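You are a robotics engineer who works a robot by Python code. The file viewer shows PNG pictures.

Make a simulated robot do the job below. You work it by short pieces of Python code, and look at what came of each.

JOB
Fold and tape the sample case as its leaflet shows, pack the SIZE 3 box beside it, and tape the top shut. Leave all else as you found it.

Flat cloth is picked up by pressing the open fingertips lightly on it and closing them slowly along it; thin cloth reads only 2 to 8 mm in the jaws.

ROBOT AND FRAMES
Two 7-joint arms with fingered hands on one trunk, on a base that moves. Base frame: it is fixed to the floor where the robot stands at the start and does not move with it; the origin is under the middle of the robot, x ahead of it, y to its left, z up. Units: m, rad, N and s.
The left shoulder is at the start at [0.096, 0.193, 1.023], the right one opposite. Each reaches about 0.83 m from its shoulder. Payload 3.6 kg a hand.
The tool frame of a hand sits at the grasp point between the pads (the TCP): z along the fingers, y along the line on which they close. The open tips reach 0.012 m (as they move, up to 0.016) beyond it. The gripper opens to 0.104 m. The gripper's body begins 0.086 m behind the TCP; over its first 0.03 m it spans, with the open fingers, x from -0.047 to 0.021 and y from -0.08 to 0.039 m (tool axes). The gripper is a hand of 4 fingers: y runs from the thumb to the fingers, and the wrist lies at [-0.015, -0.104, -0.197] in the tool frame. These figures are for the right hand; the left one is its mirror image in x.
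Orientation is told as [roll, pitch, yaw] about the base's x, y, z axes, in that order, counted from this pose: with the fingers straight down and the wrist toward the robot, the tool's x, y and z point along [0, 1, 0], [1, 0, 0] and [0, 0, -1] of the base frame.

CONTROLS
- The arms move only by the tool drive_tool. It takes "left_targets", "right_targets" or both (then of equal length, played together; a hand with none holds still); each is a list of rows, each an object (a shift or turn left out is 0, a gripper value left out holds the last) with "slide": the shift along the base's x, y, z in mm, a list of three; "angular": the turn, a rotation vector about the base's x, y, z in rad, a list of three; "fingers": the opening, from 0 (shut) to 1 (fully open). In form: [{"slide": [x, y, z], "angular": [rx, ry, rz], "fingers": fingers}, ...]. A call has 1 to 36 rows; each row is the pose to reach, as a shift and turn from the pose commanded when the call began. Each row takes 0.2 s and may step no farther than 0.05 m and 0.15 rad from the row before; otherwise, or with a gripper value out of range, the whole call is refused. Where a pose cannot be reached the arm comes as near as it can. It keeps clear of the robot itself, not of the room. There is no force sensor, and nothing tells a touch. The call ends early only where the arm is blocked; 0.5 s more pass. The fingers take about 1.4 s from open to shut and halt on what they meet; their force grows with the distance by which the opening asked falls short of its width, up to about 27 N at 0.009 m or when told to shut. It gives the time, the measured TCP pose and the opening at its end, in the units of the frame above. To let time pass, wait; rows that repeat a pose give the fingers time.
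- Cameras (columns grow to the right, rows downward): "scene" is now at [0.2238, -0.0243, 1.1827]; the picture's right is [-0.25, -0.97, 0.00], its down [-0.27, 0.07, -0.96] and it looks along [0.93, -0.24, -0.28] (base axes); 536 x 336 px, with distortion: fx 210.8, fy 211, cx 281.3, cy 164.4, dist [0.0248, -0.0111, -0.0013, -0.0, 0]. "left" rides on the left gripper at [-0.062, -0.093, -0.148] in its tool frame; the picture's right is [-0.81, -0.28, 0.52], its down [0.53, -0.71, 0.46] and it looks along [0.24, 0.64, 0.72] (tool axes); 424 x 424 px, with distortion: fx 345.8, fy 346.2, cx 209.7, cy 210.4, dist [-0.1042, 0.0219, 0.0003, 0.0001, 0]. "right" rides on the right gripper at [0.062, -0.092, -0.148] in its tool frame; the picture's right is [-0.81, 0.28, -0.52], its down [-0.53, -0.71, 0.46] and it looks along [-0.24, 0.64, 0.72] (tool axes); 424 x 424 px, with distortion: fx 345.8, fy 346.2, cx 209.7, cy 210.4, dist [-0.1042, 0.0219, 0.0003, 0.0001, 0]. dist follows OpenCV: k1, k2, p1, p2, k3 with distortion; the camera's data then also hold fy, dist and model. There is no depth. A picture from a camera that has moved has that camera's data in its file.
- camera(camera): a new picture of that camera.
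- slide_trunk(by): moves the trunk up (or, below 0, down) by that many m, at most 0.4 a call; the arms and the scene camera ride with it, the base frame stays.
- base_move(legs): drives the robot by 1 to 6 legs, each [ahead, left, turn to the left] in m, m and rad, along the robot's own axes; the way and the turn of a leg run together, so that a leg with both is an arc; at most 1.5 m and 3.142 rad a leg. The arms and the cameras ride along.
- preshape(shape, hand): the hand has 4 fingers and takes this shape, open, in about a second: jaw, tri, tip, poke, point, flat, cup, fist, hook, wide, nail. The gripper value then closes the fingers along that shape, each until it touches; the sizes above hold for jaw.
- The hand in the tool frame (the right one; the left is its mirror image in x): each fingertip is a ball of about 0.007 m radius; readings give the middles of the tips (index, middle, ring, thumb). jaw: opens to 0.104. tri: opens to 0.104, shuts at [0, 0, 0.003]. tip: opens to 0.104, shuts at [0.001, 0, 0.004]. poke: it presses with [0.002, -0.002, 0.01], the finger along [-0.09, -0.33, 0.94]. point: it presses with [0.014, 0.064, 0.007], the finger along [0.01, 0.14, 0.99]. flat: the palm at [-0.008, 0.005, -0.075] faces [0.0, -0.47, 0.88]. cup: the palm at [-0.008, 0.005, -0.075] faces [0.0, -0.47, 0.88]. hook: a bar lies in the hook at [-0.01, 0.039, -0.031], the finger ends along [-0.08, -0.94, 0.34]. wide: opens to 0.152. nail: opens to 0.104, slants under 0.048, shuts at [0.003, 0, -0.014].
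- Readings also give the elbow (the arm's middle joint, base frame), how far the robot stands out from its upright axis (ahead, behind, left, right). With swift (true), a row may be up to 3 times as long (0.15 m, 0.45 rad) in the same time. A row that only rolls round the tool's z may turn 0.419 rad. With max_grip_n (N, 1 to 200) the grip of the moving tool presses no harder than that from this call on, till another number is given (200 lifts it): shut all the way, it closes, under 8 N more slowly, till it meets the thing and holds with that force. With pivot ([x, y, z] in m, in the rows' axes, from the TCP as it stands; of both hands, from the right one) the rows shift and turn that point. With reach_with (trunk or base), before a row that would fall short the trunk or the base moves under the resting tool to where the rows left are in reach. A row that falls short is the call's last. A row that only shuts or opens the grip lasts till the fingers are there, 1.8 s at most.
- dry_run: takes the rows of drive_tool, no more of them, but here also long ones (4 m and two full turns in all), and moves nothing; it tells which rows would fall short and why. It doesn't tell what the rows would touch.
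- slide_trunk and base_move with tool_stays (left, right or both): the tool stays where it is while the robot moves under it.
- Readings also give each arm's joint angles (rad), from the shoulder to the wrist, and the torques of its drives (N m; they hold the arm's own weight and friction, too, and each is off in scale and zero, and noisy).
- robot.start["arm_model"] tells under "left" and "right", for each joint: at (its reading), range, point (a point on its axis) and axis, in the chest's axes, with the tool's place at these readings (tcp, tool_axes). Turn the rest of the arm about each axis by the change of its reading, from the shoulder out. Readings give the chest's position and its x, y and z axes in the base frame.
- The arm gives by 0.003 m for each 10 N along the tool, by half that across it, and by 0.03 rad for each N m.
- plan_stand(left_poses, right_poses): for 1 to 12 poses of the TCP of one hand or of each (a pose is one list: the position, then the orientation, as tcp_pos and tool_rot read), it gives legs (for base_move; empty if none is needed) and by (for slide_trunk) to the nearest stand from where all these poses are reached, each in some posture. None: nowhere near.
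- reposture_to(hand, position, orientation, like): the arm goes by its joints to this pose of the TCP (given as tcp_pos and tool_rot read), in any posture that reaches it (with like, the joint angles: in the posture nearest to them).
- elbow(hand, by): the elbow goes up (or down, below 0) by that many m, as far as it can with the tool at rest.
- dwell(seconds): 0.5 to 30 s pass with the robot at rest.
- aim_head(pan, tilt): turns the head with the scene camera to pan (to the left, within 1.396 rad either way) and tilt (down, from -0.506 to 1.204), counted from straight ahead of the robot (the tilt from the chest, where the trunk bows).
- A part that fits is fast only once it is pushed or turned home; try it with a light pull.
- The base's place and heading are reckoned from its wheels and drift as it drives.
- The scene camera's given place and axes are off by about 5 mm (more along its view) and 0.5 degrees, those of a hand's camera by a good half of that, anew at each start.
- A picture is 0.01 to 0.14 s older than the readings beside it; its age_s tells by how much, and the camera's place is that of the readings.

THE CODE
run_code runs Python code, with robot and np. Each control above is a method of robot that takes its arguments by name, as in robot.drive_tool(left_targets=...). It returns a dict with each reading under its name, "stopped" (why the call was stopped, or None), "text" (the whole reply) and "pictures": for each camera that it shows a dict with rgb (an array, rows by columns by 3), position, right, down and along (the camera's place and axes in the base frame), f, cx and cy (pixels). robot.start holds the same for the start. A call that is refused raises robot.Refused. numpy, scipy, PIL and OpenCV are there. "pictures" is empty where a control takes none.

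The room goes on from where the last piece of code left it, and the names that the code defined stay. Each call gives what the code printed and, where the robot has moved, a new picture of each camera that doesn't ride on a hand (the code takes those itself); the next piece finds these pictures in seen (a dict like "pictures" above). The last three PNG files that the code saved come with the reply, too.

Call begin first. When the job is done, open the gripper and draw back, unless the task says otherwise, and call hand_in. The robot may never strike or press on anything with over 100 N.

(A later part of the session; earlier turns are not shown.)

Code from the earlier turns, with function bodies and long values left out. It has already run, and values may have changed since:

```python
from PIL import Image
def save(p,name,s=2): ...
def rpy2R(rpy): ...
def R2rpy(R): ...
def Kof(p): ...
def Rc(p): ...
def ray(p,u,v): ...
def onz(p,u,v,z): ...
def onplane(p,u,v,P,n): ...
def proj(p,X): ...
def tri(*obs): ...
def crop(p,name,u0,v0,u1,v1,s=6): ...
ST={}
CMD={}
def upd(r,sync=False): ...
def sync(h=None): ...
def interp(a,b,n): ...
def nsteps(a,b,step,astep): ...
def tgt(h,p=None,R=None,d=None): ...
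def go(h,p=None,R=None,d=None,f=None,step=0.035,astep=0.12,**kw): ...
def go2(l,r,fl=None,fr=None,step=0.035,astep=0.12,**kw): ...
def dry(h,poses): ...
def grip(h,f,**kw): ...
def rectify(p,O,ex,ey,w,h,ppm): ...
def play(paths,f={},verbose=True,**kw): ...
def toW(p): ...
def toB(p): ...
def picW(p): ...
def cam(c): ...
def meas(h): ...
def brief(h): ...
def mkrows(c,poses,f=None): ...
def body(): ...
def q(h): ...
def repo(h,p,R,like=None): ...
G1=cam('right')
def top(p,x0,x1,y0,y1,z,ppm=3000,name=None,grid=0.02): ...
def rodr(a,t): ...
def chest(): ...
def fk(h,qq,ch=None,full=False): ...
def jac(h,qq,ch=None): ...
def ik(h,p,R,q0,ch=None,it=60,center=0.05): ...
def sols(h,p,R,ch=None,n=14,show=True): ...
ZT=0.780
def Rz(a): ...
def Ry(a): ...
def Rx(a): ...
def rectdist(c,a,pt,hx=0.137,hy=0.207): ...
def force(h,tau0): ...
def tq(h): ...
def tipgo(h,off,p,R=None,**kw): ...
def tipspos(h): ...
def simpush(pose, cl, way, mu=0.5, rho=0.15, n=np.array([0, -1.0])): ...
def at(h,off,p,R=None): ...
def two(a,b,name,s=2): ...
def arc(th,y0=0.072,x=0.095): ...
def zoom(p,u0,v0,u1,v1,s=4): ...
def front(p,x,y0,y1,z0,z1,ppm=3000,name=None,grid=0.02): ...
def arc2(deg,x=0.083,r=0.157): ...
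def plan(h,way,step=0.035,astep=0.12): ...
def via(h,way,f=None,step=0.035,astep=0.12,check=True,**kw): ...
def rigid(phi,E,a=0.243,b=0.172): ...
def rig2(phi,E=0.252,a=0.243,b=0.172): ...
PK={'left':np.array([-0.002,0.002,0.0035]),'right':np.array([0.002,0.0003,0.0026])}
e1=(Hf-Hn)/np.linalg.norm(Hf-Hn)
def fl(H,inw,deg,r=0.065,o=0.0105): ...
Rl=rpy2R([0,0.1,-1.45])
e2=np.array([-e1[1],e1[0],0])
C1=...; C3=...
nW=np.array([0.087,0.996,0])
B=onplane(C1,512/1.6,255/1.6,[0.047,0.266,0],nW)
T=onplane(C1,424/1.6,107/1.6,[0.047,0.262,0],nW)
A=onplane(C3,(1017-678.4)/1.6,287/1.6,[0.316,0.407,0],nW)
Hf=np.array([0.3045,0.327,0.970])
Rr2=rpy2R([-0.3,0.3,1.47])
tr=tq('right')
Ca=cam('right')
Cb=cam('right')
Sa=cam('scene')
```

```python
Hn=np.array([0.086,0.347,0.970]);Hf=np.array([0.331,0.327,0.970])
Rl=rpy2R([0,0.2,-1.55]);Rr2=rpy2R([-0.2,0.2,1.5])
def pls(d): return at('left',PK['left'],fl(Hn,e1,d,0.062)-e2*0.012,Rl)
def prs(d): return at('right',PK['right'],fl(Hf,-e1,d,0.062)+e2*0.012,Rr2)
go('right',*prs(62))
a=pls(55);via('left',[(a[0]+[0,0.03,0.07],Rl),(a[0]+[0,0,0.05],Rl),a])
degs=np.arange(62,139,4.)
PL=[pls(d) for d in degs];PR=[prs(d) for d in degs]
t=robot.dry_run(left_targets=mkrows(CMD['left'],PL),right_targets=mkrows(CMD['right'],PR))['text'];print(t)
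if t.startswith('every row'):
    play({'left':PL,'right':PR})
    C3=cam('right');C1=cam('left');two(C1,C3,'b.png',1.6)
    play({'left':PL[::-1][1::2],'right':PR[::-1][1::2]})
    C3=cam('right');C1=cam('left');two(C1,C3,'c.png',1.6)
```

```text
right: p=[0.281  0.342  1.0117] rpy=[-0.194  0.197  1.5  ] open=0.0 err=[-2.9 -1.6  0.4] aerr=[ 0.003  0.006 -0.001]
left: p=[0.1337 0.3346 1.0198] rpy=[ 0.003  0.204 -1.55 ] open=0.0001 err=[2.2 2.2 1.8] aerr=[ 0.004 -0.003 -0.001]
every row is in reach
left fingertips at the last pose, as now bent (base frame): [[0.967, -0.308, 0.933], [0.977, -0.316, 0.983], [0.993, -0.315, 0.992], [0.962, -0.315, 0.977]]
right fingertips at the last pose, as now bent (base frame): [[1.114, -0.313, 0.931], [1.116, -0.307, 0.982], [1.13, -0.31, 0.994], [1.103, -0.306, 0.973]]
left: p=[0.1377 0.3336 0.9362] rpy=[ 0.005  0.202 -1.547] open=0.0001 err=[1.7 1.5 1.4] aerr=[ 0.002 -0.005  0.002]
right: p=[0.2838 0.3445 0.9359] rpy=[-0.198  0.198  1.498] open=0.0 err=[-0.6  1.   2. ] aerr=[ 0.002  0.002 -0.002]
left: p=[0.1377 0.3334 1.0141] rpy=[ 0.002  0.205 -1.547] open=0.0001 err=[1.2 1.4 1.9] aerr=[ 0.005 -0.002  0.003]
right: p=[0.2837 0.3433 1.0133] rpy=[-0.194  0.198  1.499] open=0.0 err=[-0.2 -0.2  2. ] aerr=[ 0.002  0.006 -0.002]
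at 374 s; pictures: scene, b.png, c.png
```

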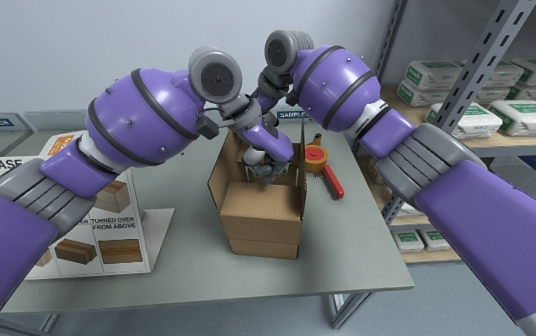

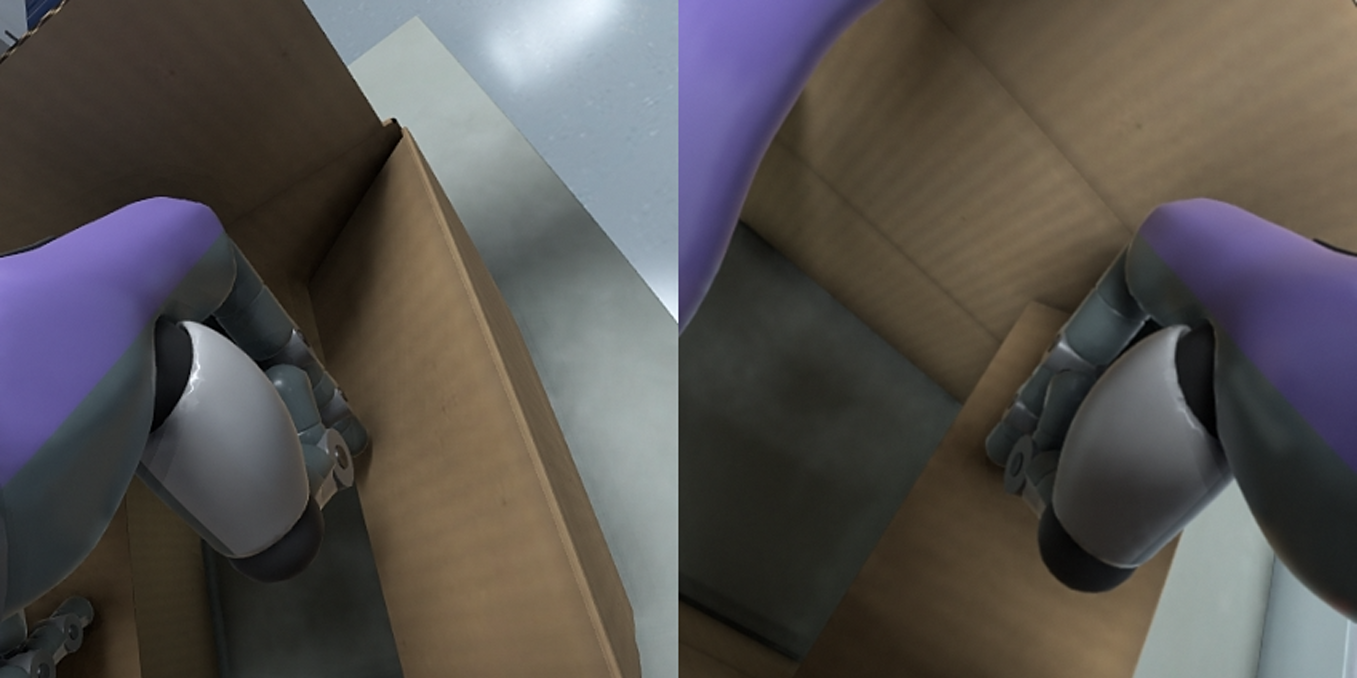

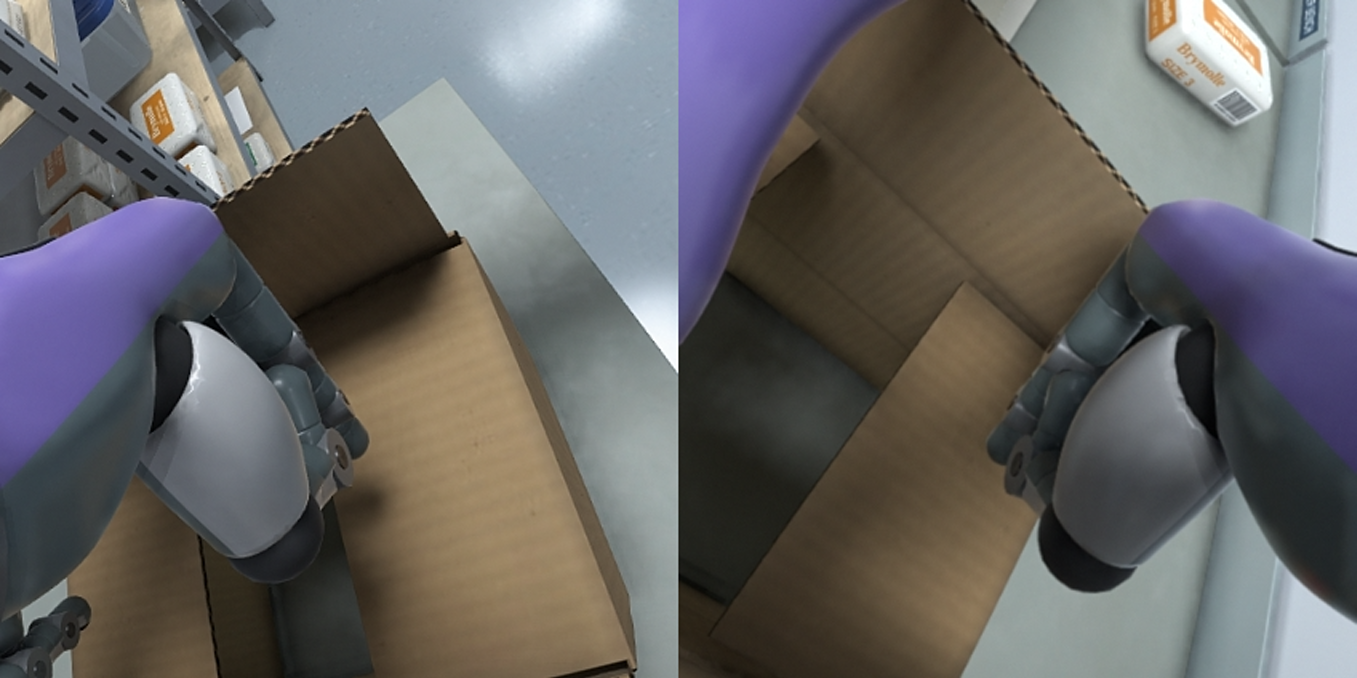

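```python
for u,v in[(820,138),(964,281),(830,131),(1045,339),(798,115)]: print(onplane(C3,(u-678.4)/1.6,v/1.6,[0.316,0.405,0],nW))
```

```text
[0.178  0.4171 0.9744]
[0.258  0.4101 0.9685]
[0.1796 0.4169 0.9821]
[0.3011 0.4063 0.9779]
[0.1671 0.418  0.9758]
at 374 s; pictures: none, as the robot has not moved
```

```python
go2(tgt('left',d=[0,0,0.085]),tgt('right',d=[0,0,0.085]),step=0.03)
Cc=np.array([0.208,0.337,0.970]);HL=Cc+0.0835*e2;HR=Cc-0.0835*e2
Rl=rpy2R([-0.5,0,-0.08]);Rr2=rpy2R([0.5,0,-0.08])
a=at('left',PK['left'],fl(HL,-e2,0,0.065)+0.018*e2,Rl);b=at('right',PK['right'],fl(HR,e2,0,0.065)-0.018*e2,Rr2)
via('left',[([0.16,0.46,1.11],[-0.2,0,-0.7]),(a[0]+[0,0,0.05],Rl),a])
via('right',[([0.24,0.22,1.11],[0.2,0,0.7]),(b[0]+[0,0,0.05],Rr2),b]);body()
C3=cam('right');C1=cam('left');two(C1,C3,'b.png',1.6)
```

```text
left: p=[0.1372 0.3317 1.0975] rpy=[ 0.002  0.203 -1.549] open=0.0001 err=[ 0.6 -0.3  0.3] aerr=[ 0.003 -0.002  0.001]
right: p=[0.2796 0.3448 1.0987] rpy=[-0.194  0.198  1.499] open=0.0 err=[-4.2  1.3  2.4] aerr=[ 0.002  0.006 -0.002]
left: p=[0.218  0.4533 1.0364] rpy=[-0.502  0.    -0.081] open=0.0001 err=[ 1.9  1.1 -0.7] aerr=[-0.002  0.    -0.001]
right: p=[0.1972 0.2226 1.0372] rpy=[ 0.501 -0.004 -0.081] open=0.0 err=[-0.5  0.2  0.9] aerr=[ 0.001 -0.004 -0.001]
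base [-0.3182  0.3262] -0.046 chest [-0.2771  0.3231  1.2255] bow 0.41 travel [-0.446, 0.09] elbows [-0.0793  0.7483  1.0937] [-0.0808 -0.0424  1.0329]
at 383 s; pictures: scene, b.png
```

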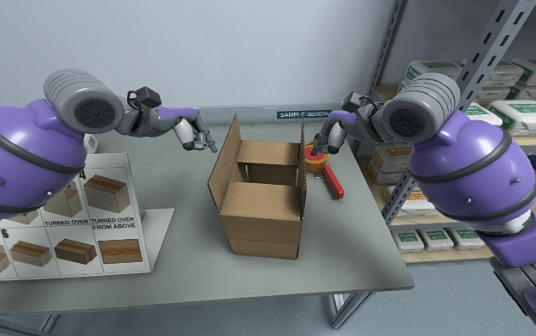

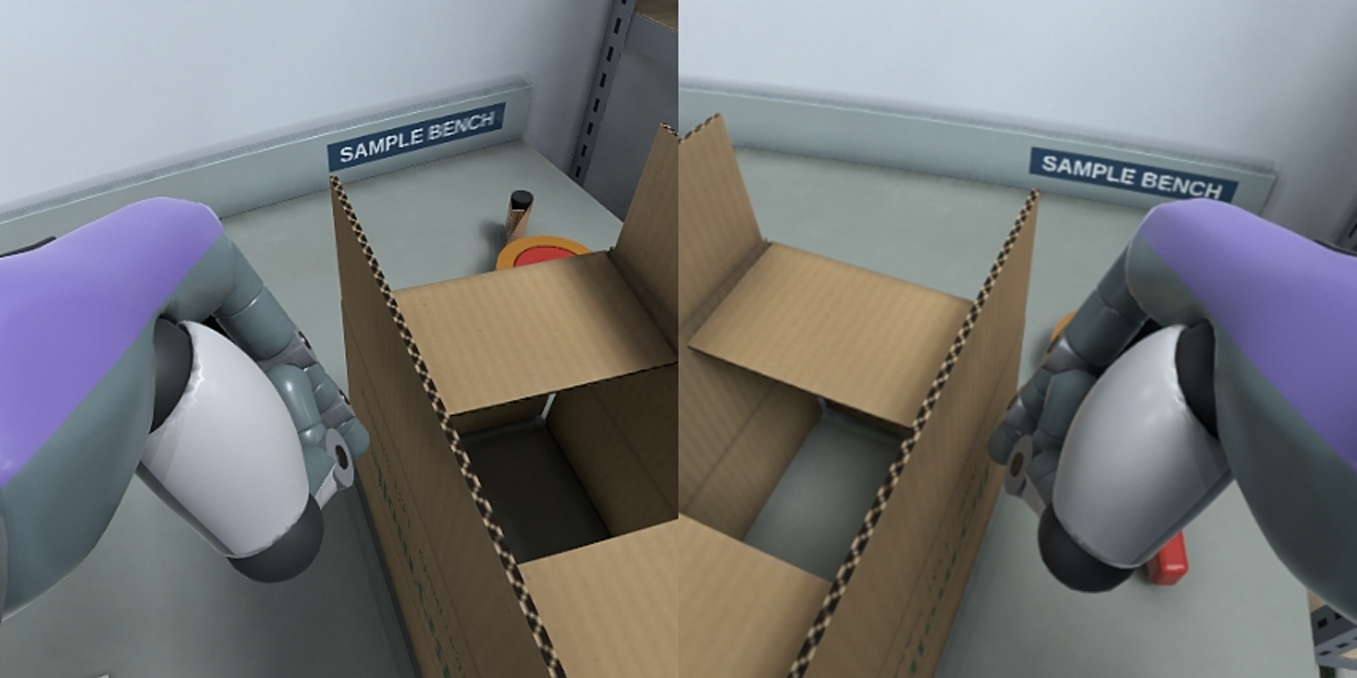

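```python
def T2(a,b): return tri((C1,a[0]/1.6,a[1]/1.6),(C3,(b[0]-678.4)/1.6,b[1]/1.6))
print('FL top',T2((335,178),(718,114)),'FR top',T2((665,124),(1036,189)),'far-left hinge',onz(C3,(769-678.4)/1.6,242/1.6,0.973),'far-right',onz(C1,612/1.6,250/1.6,0.973))
print(onz(C1,557/1.6,676/1.6,1.057),onz(C3,(795-678.4)/1.6,676/1.6,1.057))
degs=np.arange(-8,91,4.9)
def rr(d): return 0.066-0.008*max(0,d)/90
PL=[at('left',PK['left'],fl(HL,-e2,d,rr(d)),Rl) for d in degs];PR=[at('right',PK['right'],fl(HR,e2,d,rr(d)),Rr2) for d in degs]
t=robot.dry_run(left_targets=mkrows(CMD['left'],PL),right_targets=mkrows(CMD['right'],PR))['text'];print(t)
```

```text
FL top (array([0.336 , 0.4089, 1.0576]), [0.0002, 0.0002]) FR top (array([0.3132, 0.2369, 1.0573]), [0.0003, 0.0003]) far-left hinge [0.3367 0.4024 0.973 ] far-right [0.3142 0.24   0.973 ]
[0.1316 0.4323 1.057 ] [0.114  0.2568 1.057 ]
every row is in reach
left fingertips at the last pose, as now bent (base frame): [[1.043, -0.285, 0.982], [1.045, -0.252, 1.021], [1.045, -0.234, 1.02], [1.043, -0.268, 1.023]]
right fingertips at the last pose, as now bent (base frame): [[1.034, -0.337, 0.981], [1.025, -0.37, 1.019], [1.019, -0.387, 1.019], [1.029, -0.354, 1.021]]
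at 383 s; pictures: scene
```

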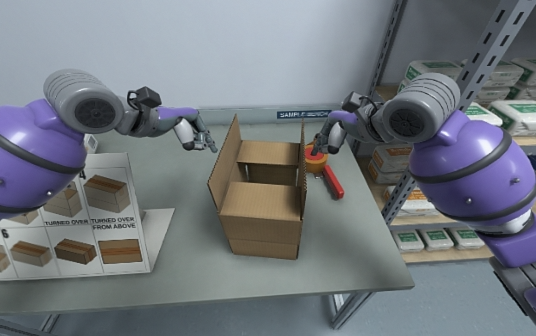

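```python
Cc=np.array([0.208,0.3355,0.971]);e1=Rz(-0.107)[:,0];e2=Rz(-0.107)[:,1];HL=Cc+0.085*e2;HR=Cc-0.085*e2
PL=[at('left',PK['left'],fl(HL,-e2,d,rr(d)),Rl) for d in degs];PR=[at('right',PK['right'],fl(HR,e2,d,rr(d)),Rr2) for d in degs]
tl,tr=tq('left'),tq('right')
play({'left':PL[:12],'right':PR[:12]});print(force('left',tl),force('right',tr))
Sa=cam('scene')
play({'left':PL[12:],'right':PR[12:]});print(force('left',tl),force('right',tr),tipspos('left')[0],tipspos('right')[0])
Sb=cam('scene');Image.fromarray(np.hstack([zoom(x,170,90,360,280) for x in(Sa,Sb)])).save('a.png')
C3=cam('right');C1=cam('left');two(C1,C3,'b.png',1.6)
```

```text
left: p=[0.2147 0.3911 1.0277] rpy=[-0.497 -0.005 -0.077] open=0.0001 err=[3.3 4.4 4. ] aerr=[ 0.003 -0.005  0.003]
right: p=[0.2025 0.2831 1.0236] rpy=[ 0.496 -0.006 -0.086] open=0.0 err=[ 0.2 -1.9  0.6] aerr=[-0.004 -0.006 -0.006]
[-1.7462  8.0755  3.9988] [ 1.8369 -6.8347  1.6233]
left: p=[0.2113 0.3679 0.9877] rpy=[-0.502 -0.002 -0.078] open=0.0001 err=[2.1 2.  4.1] aerr=[-0.002 -0.002  0.002]
right: p=[0.2047 0.3044 0.9878] rpy=[ 0.5   -0.008 -0.081] open=0.0 err=[ 0.1 -1.3  5. ] aerr=[-0.001 -0.008 -0.001]
[-1.8354  5.6754  6.7883] [ 0.7352 -4.2623  5.5027] [0.2135 0.364  0.9848] [0.206  0.3075 0.9861]
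at 388 s; pictures: scene, a.png, b.png
```

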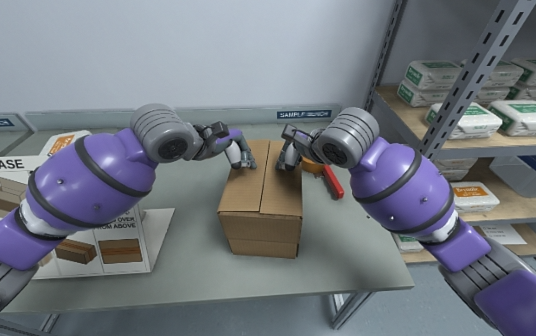

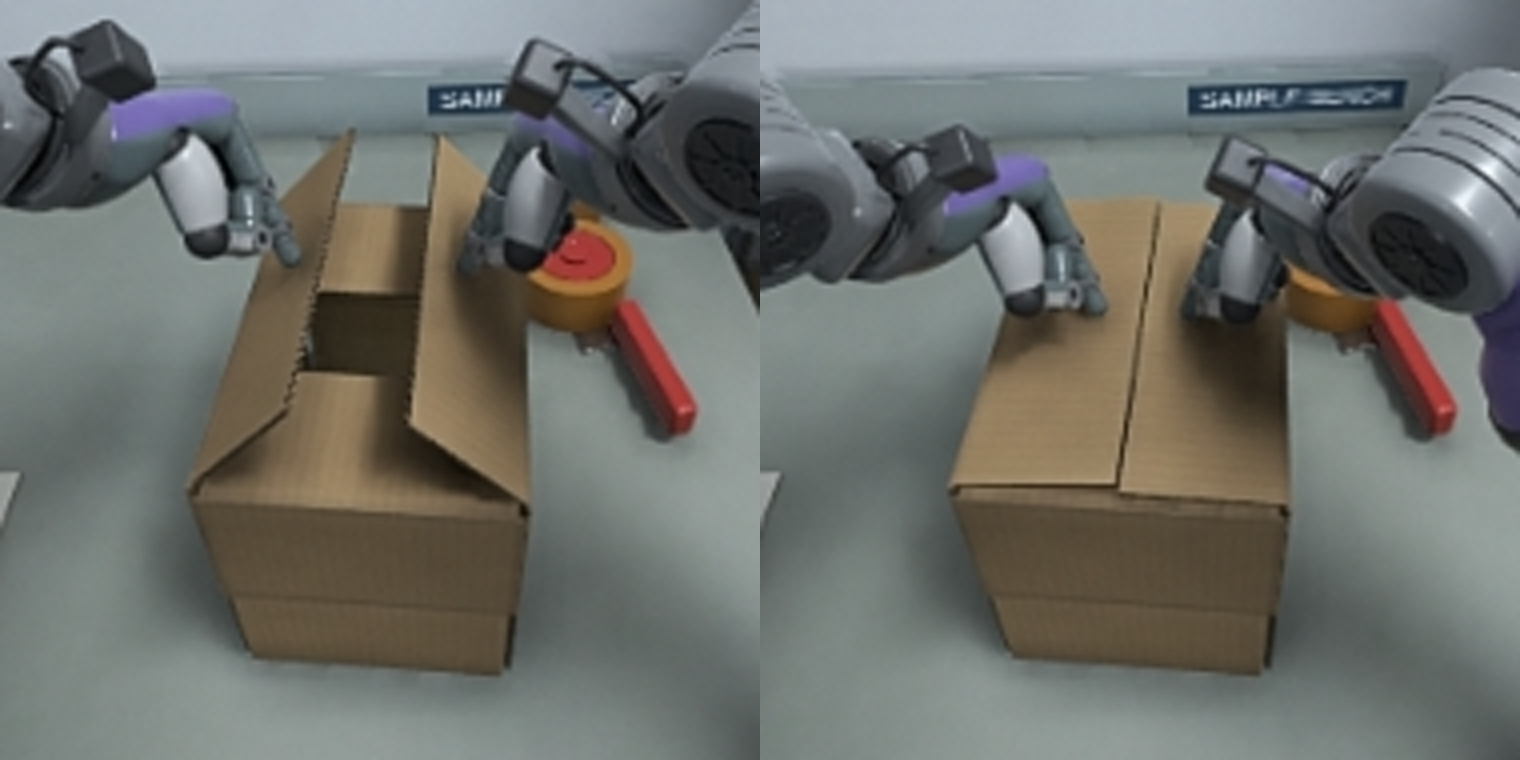

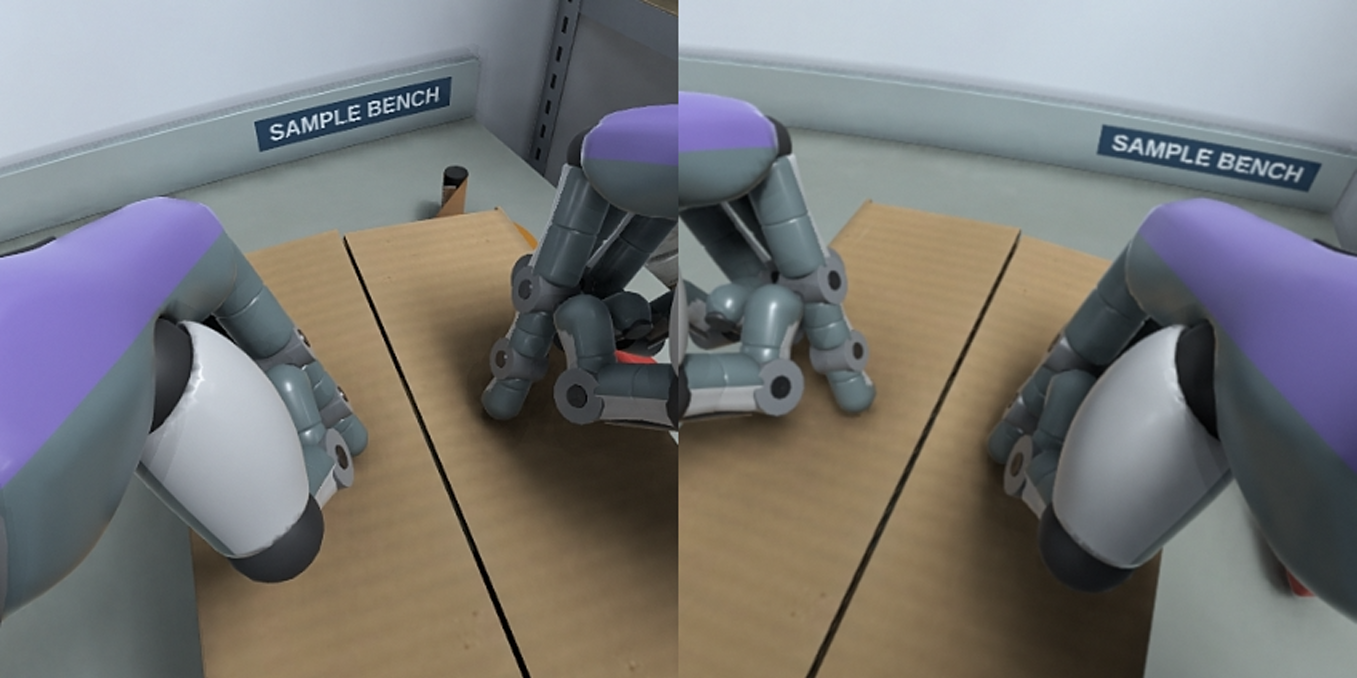

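```python
go2(tgt('left',d=[0,0,-0.005]),tgt('right',d=[0,0,-0.005]),step=0.003);print(force('left',tl),force('right',tr),tipspos('left')[0],tipspos('right')[0])
upd(robot.dwell(seconds=8))
play({'left':PL[::-1][:-2],'right':PR[::-1][:-2]})
go2(tgt('left',d=[0,0.02,0.03]),tgt('right',d=[0,-0.02,0.03]))
C3=cam('right');C1=cam('left');two(C1,C3,'b.png',1.6)
```

```text
left: p=[0.2114 0.3675 0.9844] rpy=[-0.503 -0.005 -0.08 ] open=0.0001 err=[2.3 1.6 5.8] aerr=[-0.003 -0.005 -0.   ]
right: p=[0.2044 0.3048 0.9841] rpy=[ 0.504 -0.007 -0.081] open=0.0 err=[-0.1 -0.9  6.3] aerr=[ 0.003 -0.007 -0.001]
[1.656  0.8425 7.1191] [ 0.8682 -2.3094  7.898 ] [0.2136 0.3648 0.9821] [0.2058 0.3079 0.9824]
left: p=[0.2179 0.4332 1.041 ] rpy=[-0.502  0.001 -0.077] open=0.0001 err=[1.7 1.2 1.7] aerr=[-0.002  0.001  0.003]
right: p=[0.1977 0.2395 1.04  ] rpy=[ 0.499  0.    -0.083] open=0.0 err=[ 0.2 -0.1  1.5] aerr=[-0.001  0.    -0.003]
left: p=[0.2175 0.4541 1.0698] rpy=[-0.502  0.001 -0.077] open=0.0001 err=[1.3 2.1 0.5] aerr=[-0.002  0.001  0.003]
right: p=[0.1968 0.2215 1.0688] rpy=[ 0.5    0.    -0.083] open=0.0 err=[-0.7  1.8  0.3] aerr=[-0.     0.    -0.003]
at 402 s; pictures: scene, b.png
```

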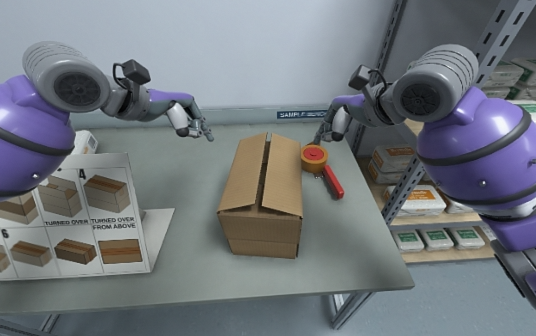

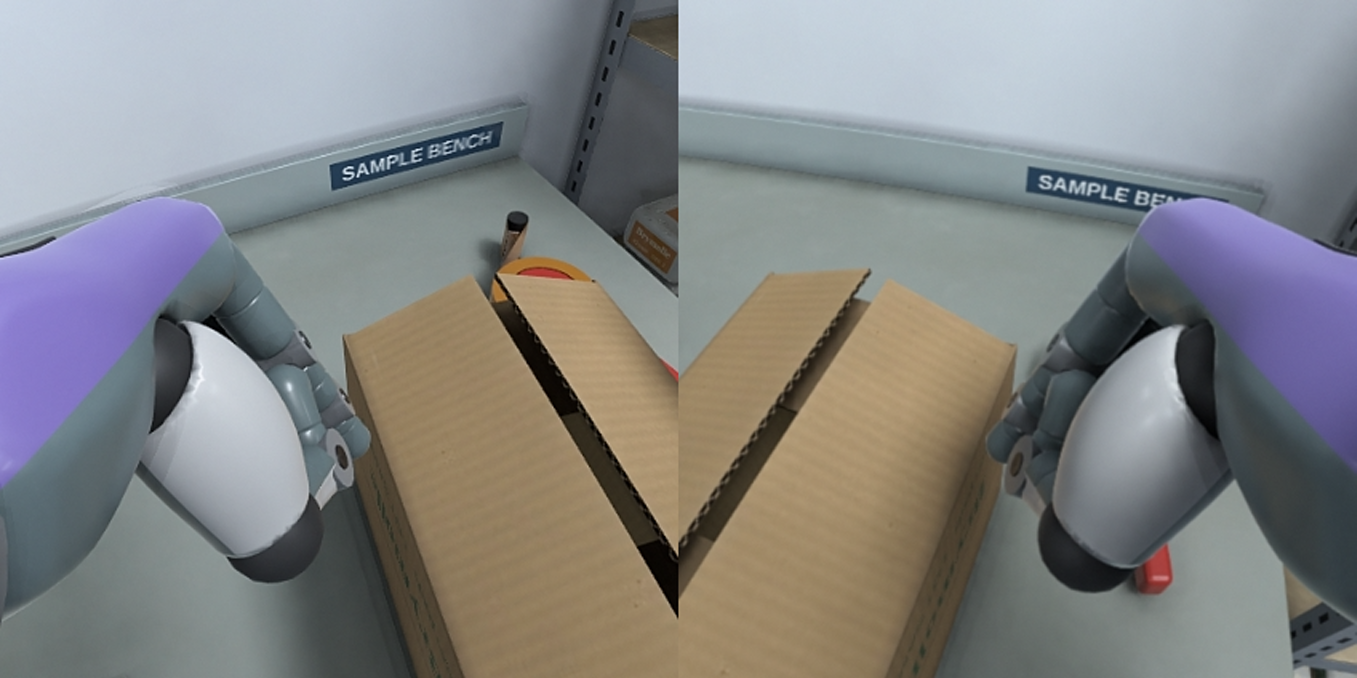

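```python
import time
print(T2((472,277),(869,269)),T2((497,274),(888,280)))
go2(PL[11],PR[11]);play({'left':PL[12:],'right':PR[12:]},verbose=False)
go2(tgt('left',d=[0,0,-0.008]),tgt('right',d=[0,0,-0.008]),step=0.003);print(force('left',tl),force('right',tr),tipspos('left')[0],tipspos('right')[0])
t1=time.time();upd(robot.dwell(seconds=30));print(time.time()-t1);print(force('left',tl),force('right',tr),tipspos('left')[0],tipspos('right')[0])
play({'left':PL[::-1][:-2],'right':PR[::-1][:-2]},verbose=False)
go2(tgt('left',d=[0,0.02,0.03]),tgt('right',d=[0,-0.02,0.03]))
C3=cam('right');C1=cam('left');two(C1,C3,'b.png',1.6)
```

```text
(array([0.3318, 0.3318, 0.9989]), [0.0007, 0.0007]) (array([0.3265, 0.3175, 0.9992]), [0.0002, 0.0002])
left: p=[0.2117 0.3893 1.0242] rpy=[-0.502  0.001 -0.077] open=0.0001 err=[0.3 2.7 0.5] aerr=[-0.002  0.001  0.003]
right: p=[0.2016 0.2852 1.0223] rpy=[ 0.499  0.    -0.083] open=0.0 err=[-0.7  0.3 -0.7] aerr=[-0.001  0.    -0.003]
left: p=[0.209  0.3679 0.9832] rpy=[-0.505 -0.005 -0.08 ] open=0.0001 err=[-0.2  2.   7.6] aerr=[-0.005 -0.005 -0.   ]
right: p=[0.2038 0.3047 0.9819] rpy=[ 0.506 -0.008 -0.079] open=0.0 err=[-0.7 -1.   7.1] aerr=[ 0.005 -0.008  0.001]
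[ 1.6508 -0.355  10.0811] [ 1.7427 -1.5273 10.7967] [0.2075 0.3641 0.9831] [0.2032 0.3087 0.9814]
38.85858130455017
[-0.1649  1.6991  4.8397] [-3.4998 -2.0512 13.329 ] [0.2008 0.3658 0.9827] [0.2041 0.3085 0.9815]
left: p=[0.2172 0.4536 1.0711] rpy=[-0.503  0.002 -0.079] open=0.0001 err=[0.9 1.7 1.8] aerr=[-0.003  0.002  0.001]
right: p=[0.1977 0.2196 1.0688] rpy=[ 0.501  0.    -0.081] open=0.0 err=[ 0.2 -0.1  0.3] aerr=[ 0.001 -0.    -0.001]
at 441 s; pictures: scene, b.png
```

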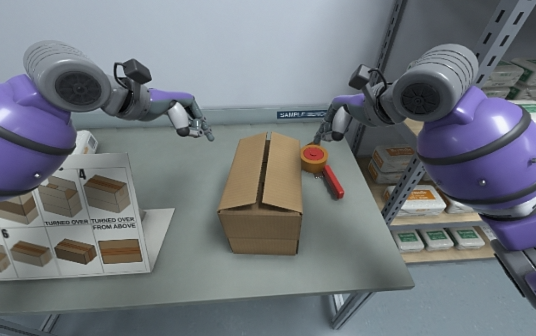

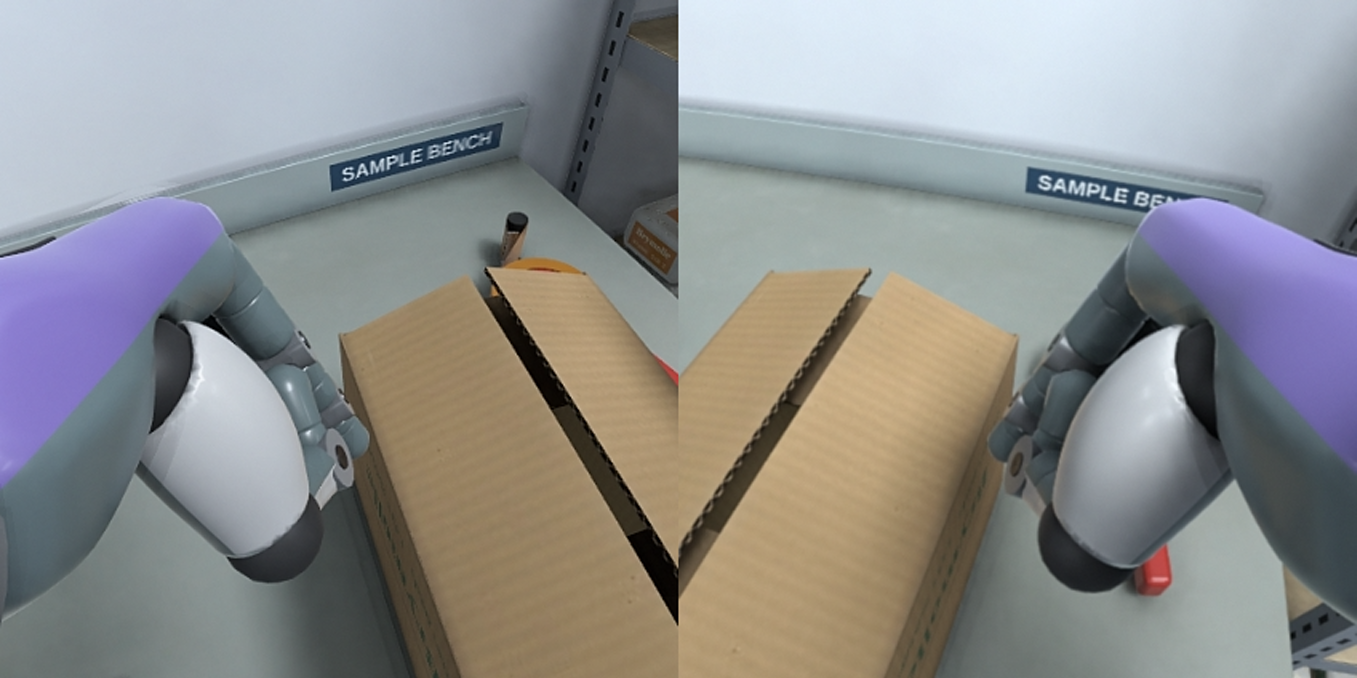

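```python
via('left',[([0.13,0.50,1.17],[-0.3,-0.1,-0.3])])
via('right',[([0.16,0.12,1.08],[0.1,0,0.9])])
upd(robot.preshape(shape='jaw',hand='right'));upd(robot.preshape(shape='jaw',hand='left'))
r=upd(robot.slide_trunk(by=-0.04),True)
r=upd(robot.base_move(legs=[[0.13,0.0,0.046]]),True);body();print(brief('left'),brief('right'))
sols('right',[0.3334,0.1167,0.80],[0,0,1.71])
via('right',[([0.32,0.10,0.92],[0,0,1.71])],f=0.55);body();q('right')
G5=cam('right');save(G5,'b.png',2)
```

```text
left: p=[0.131  0.5014 1.1718] rpy=[-0.298 -0.1   -0.297] open=0.0001 err=[1.  1.4 1.8] aerr=[ 0.002 -0.001  0.003]
right: p=[0.1599 0.1171 1.0814] rpy=[ 0.098 -0.001  0.906] open=0.0 err=[-0.1 -2.9  1.4] aerr=[-0.    -0.002  0.006]
base [-0.1961  0.3221] 0.001 chest [-0.1418  0.3232  1.1821] bow 0.49 travel [-0.406, 0.13] elbows [0.0112 0.7967 1.1134] [ 0.0672 -0.0899  1.0568]
left: p=[0.2461 0.5181 1.1314] rpy=[-0.301 -0.097 -0.249] open=0.0973 err=[0. 0. 0.] aerr=[0. 0. 0.] right: p=[0.2921 0.1385 1.0405] rpy=[0.102 0.004 0.949] open=0.0977 err=[0. 0. 0.] aerr=[0. 0. 0.]
[ 1.79  0.78 -1.72  1.19 -0.92  1.1   1.56] 0.84 elbow [ 0.11 -0.07  1.11]
[ 1.67  0.79 -1.5   1.19  2.07 -1.17 -1.53] 0.79 elbow [ 0.1  -0.07  1.08]
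[ 1.34  0.68 -0.84  1.19 -1.51  1.46  1.7 ] 0.55 elbow [ 0.08 -0.05  1.02]
[ 1.29  0.64 -0.73  1.19  1.55 -1.51 -1.44] 0.49 elbow [ 0.08 -0.04  1.01]
[ 2.   -0.27  2.12  1.19  1.71  1.6   0.46] 0.13 elbow [0.18 0.19 1.14]
right: p=[0.3205 0.1014 0.9184] rpy=[-0.003 -0.002  1.708] open=0.0561 err=[ 0.5  1.4 -1.6] aerr=[ 0.002 -0.003 -0.002]
base [-0.1957  0.3221] 0.001 chest [-0.1422  0.3233  1.1821] bow 0.48 travel [-0.406, 0.13] elbows [0.0115 0.7935 1.1134] [ 0.0787 -0.0627  1.0329]
right [1.344, 0.709, -0.532, 1.419, 1.581, -1.758, -1.218] [13.83, 4.59, 5.45, 2.81, 0.6, 0.17, 0.0]
at 454 s; pictures: scene, b.png
```

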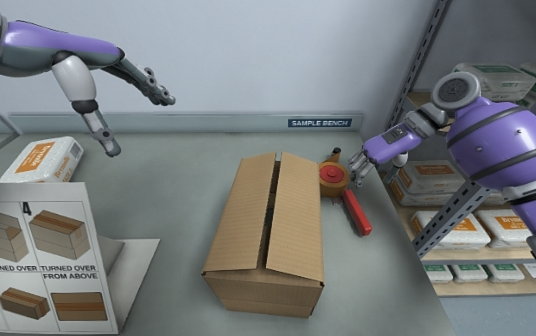

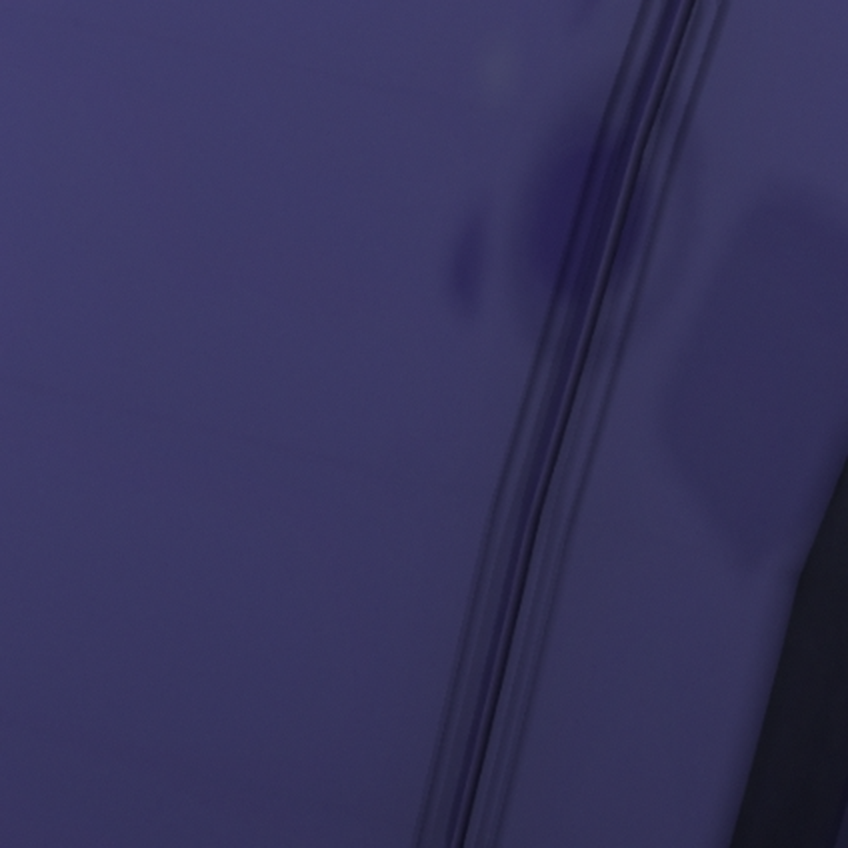

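```python
r=upd(robot.elbow(hand='right',by=0.13));body();q('right');print(brief('right'))
G5=cam('right');save(G5,'b.png',2)
Sa=cam('scene');top(Sa,0.2,0.6,0.0,0.26,0.82,2500,'a.png');
```

```text
base [-0.1957  0.3221] 0.001 chest [-0.1427  0.3227  1.185 ] bow 0.48 travel [-0.406, 0.13] elbows [0.0064 0.7925 1.1157] [ 0.0793 -0.1049  1.1619]
right [1.997, 0.941, -1.676, 1.412, 2.206, -1.246, -1.391] [14.92, 1.03, 7.3, 0.42, 0.45, 0.06, 0.05]
right: p=[0.3204 0.1013 0.9186] rpy=[-0.001 -0.002  1.708] open=0.0562 err=[ 0.4  1.3 -1.4] aerr=[ 0.002 -0.001 -0.002]
at 460 s; pictures: scene, b.png, a.png
```

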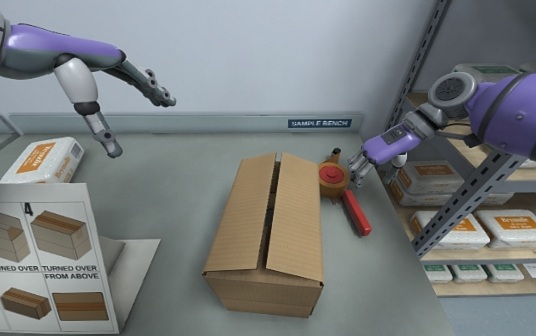

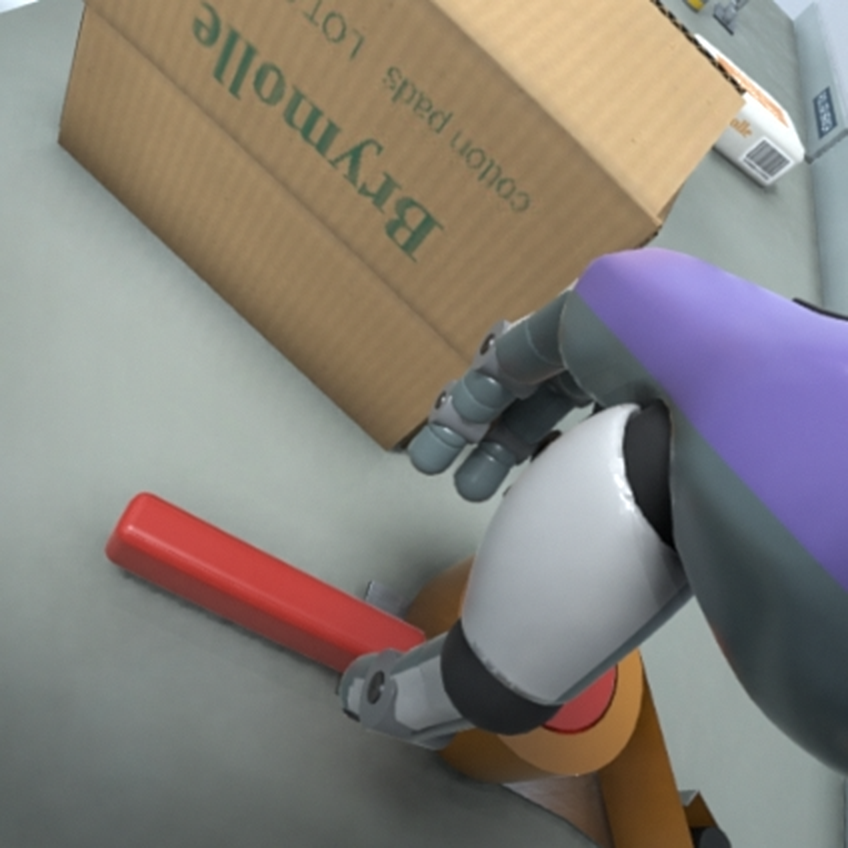

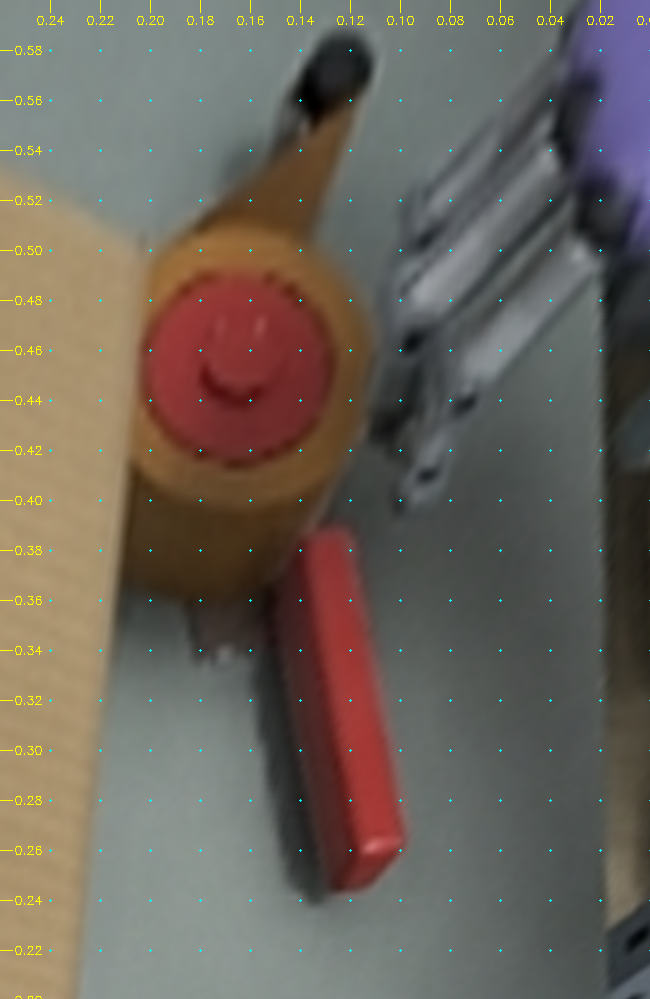

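```python
Image.fromarray(np.hstack([top(G5,0.22,0.58,0.06,0.24,0.822),top(G1,0.22,0.58,0.06,0.24,0.822),top(G5,0.22,0.58,0.06,0.24,0.833)])).save('a.png')
print(onz(G5,58/2,142/2,ZT),onz(G5,392/2,451/2,ZT))
```

```text
[0.0824 0.2606 0.78  ] [0.3275 0.2402 0.78  ]
at 460 s; pictures: a.png
```

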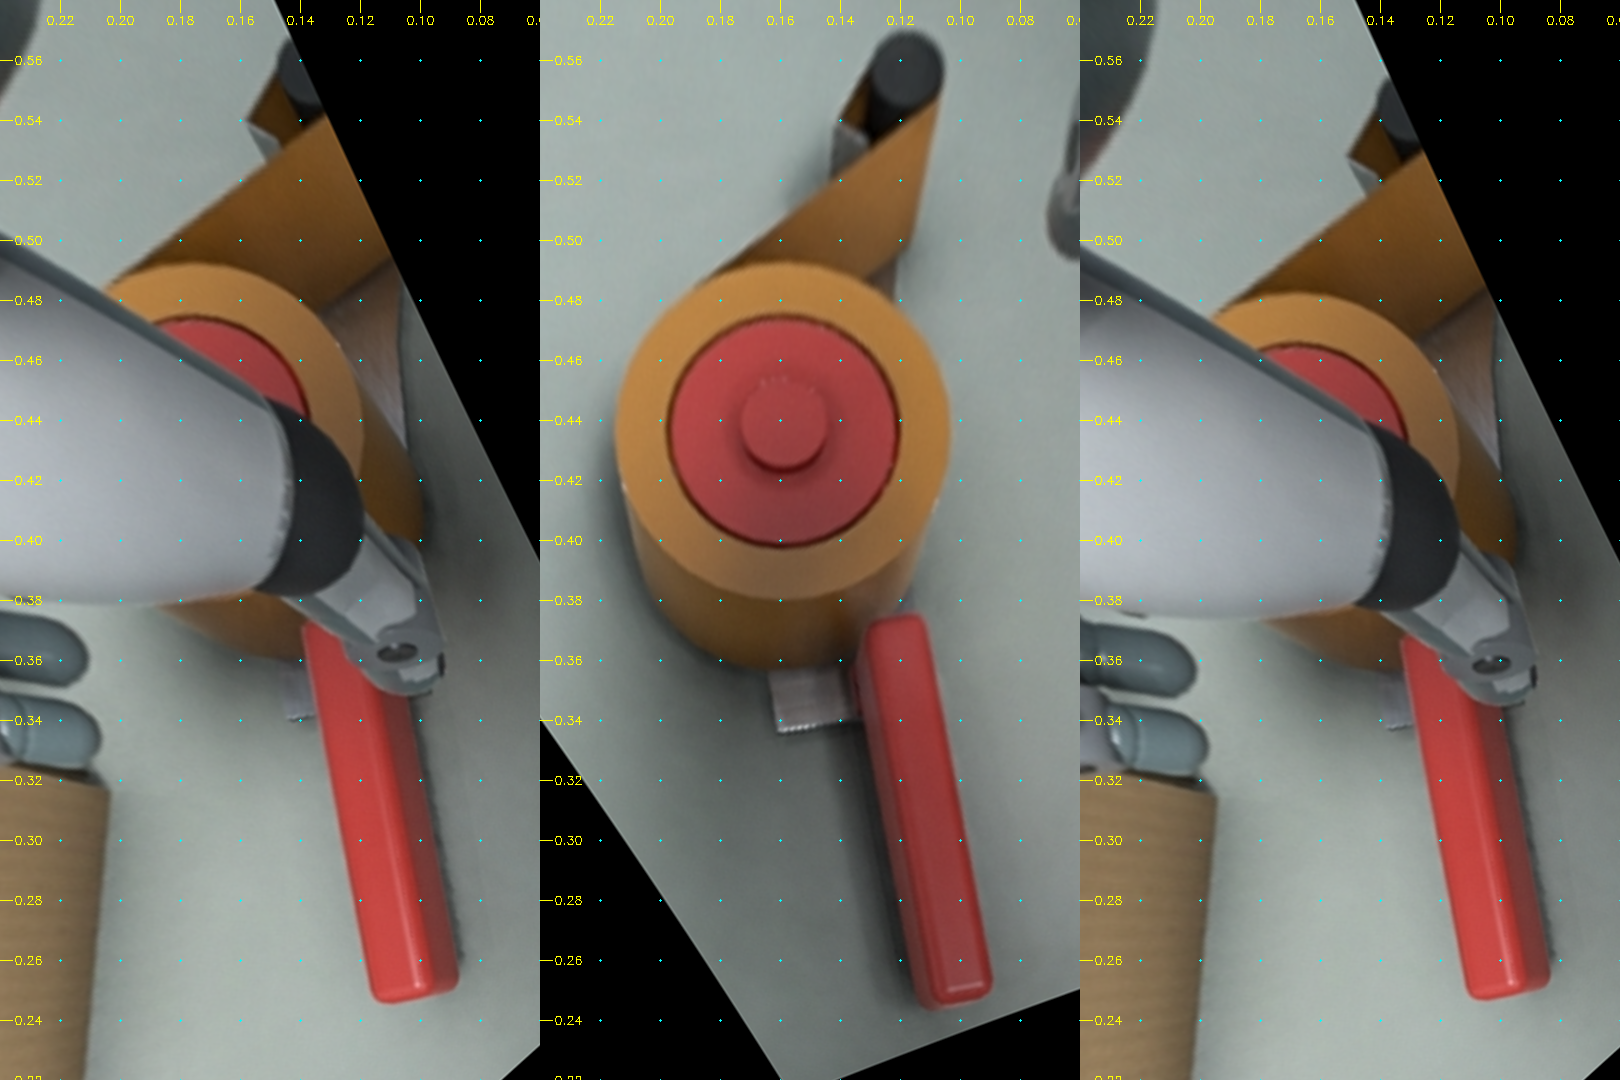

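```python
via('right',[([0.332,0.121,0.86],[0,0,1.751])],f=0.45)
go('right',p=[0.332,0.121,0.808],step=0.012)
grip('right',0,max_grip_n=200);print(ST['right_fingertips'])
Ga=cam('right');tr=tq('right')
go('right',d=[0,0,0.035],step=0.006);print(ST['right_fingertips'],force('right',tr))
Gb=cam('right');two(Ga,Gb,'a.png',1.6);body()
```

```text
right: p=[0.3313 0.1217 0.8603] rpy=[ 0.002 -0.004  1.751] open=0.0438 err=[-0.7  0.7  0.3] aerr=[0.004 0.003 0.   ]
right: p=[0.3326 0.1201 0.8071] rpy=[ 0.002 -0.003  1.751] open=0.0461 err=[ 0.6 -0.9 -0.9] aerr=[0.003 0.003 0.   ]
right: p=[0.3325 0.1203 0.8075] rpy=[ 0.001 -0.003  1.751] open=0.0205 err=[ 0.5 -0.7 -0.5] aerr=[0.003 0.002 0.   ]
[[0.0057, 0.0149, 0.0038], [-0.0107, 0.0147, 0.0037], [-0.027, 0.0156, 0.0014], [0.0007, -0.0204, 0.0034]]
right: p=[0.3313 0.1218 0.8432] rpy=[ 0.001 -0.004  1.752] open=0.0162 err=[-0.7  0.8  0.2] aerr=[0.004 0.002 0.001]
[[0.0029, 0.0154, 0.0037], [-0.0111, 0.0148, 0.0034], [-0.0259, 0.0137, 0.0002], [-0.0005, -0.0158, 0.0012]] [-0.8912 -0.8189 -2.5194]
base [-0.1957  0.3221] 0.001 chest [-0.1417  0.3222  1.1829] bow 0.48 travel [-0.406, 0.13] elbows [0.0092 0.7922 1.1125] [ 0.1055 -0.0765  1.1258]
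at 469 s; pictures: scene, a.png
```

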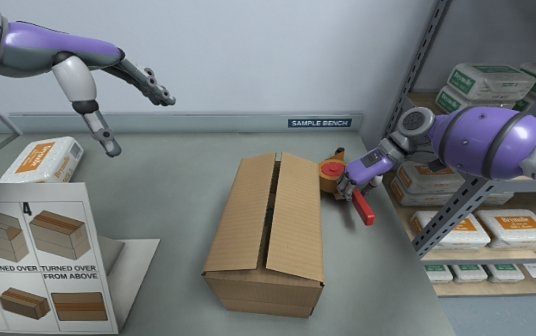

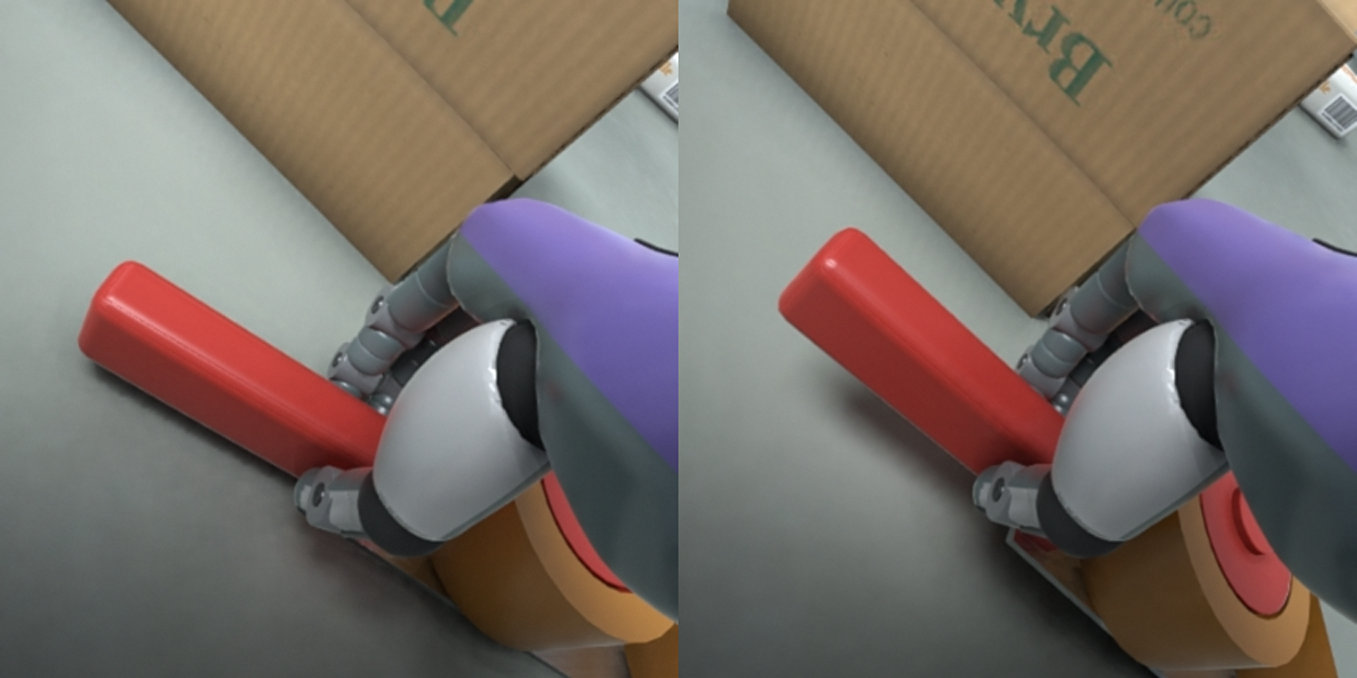

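```python
go('right',d=[0,0,-0.034],step=0.006);print(ST['right_fingertips'])
grip('right',0.4,verbose=False);go('right',p=[0.330,0.121,0.810]);grip('right',0,max_grip_n=15)
Ga=cam('right')
via('right',[([0.25,0.11,0.811],[0,0,1.65])],step=0.012);body()
r=upd(robot.base_move(legs=[[-0.22,-0.0,0]]),True);body();print(brief('right'))
Gb=cam('right');two(Ga,Gb,'a.png',1.6)
```

```text
right: p=[0.3308 0.1211 0.8099] rpy=[ 0.001 -0.004  1.752] open=0.0145 err=[-1.2  0.1  0.9] aerr=[0.004 0.002 0.001]
[[0.0074, 0.0142, 0.0043], [-0.0111, 0.0128, 0.0027], [-0.0269, 0.0118, -0.0012], [0.0003, -0.0178, 0.0027]]
right: p=[0.3296 0.1215 0.809 ] rpy=[ 0.002 -0.002  1.752] open=0.0411 err=[-0.4  0.5 -1. ] aerr=[0.002 0.002 0.001]
right: p=[0.3299 0.1217 0.8093] rpy=[ 0.002 -0.002  1.753] open=0.0135 err=[-0.1  0.7 -0.7] aerr=[0.002 0.002 0.002]
right: p=[0.2498 0.1114 0.8127] rpy=[-0.002 -0.     1.651] open=0.0109 err=[-0.2  1.4  1.7] aerr=[ 0.    -0.002  0.001]
base [-0.1957  0.3221] 0.001 chest [-0.1419  0.3222  1.1831] bow 0.48 travel [-0.406, 0.13] elbows [0.0092 0.7922 1.1125] [ 0.0444 -0.1277  1.126 ]
base [-0.4092  0.3243] 0.011 chest [-0.3584  0.3231  1.183 ] bow 0.48 travel [-0.407, 0.129] elbows [-0.208   0.7964  1.1122] [-0.1646 -0.1271  1.1254]
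right: p=[0.0364 0.1143 0.8121] rpy=[-0.002  0.001  1.66 ] open=0.0108 err=[0. 0. 0.] aerr=[0. 0. 0.]
at 484 s; pictures: scene, a.png
```

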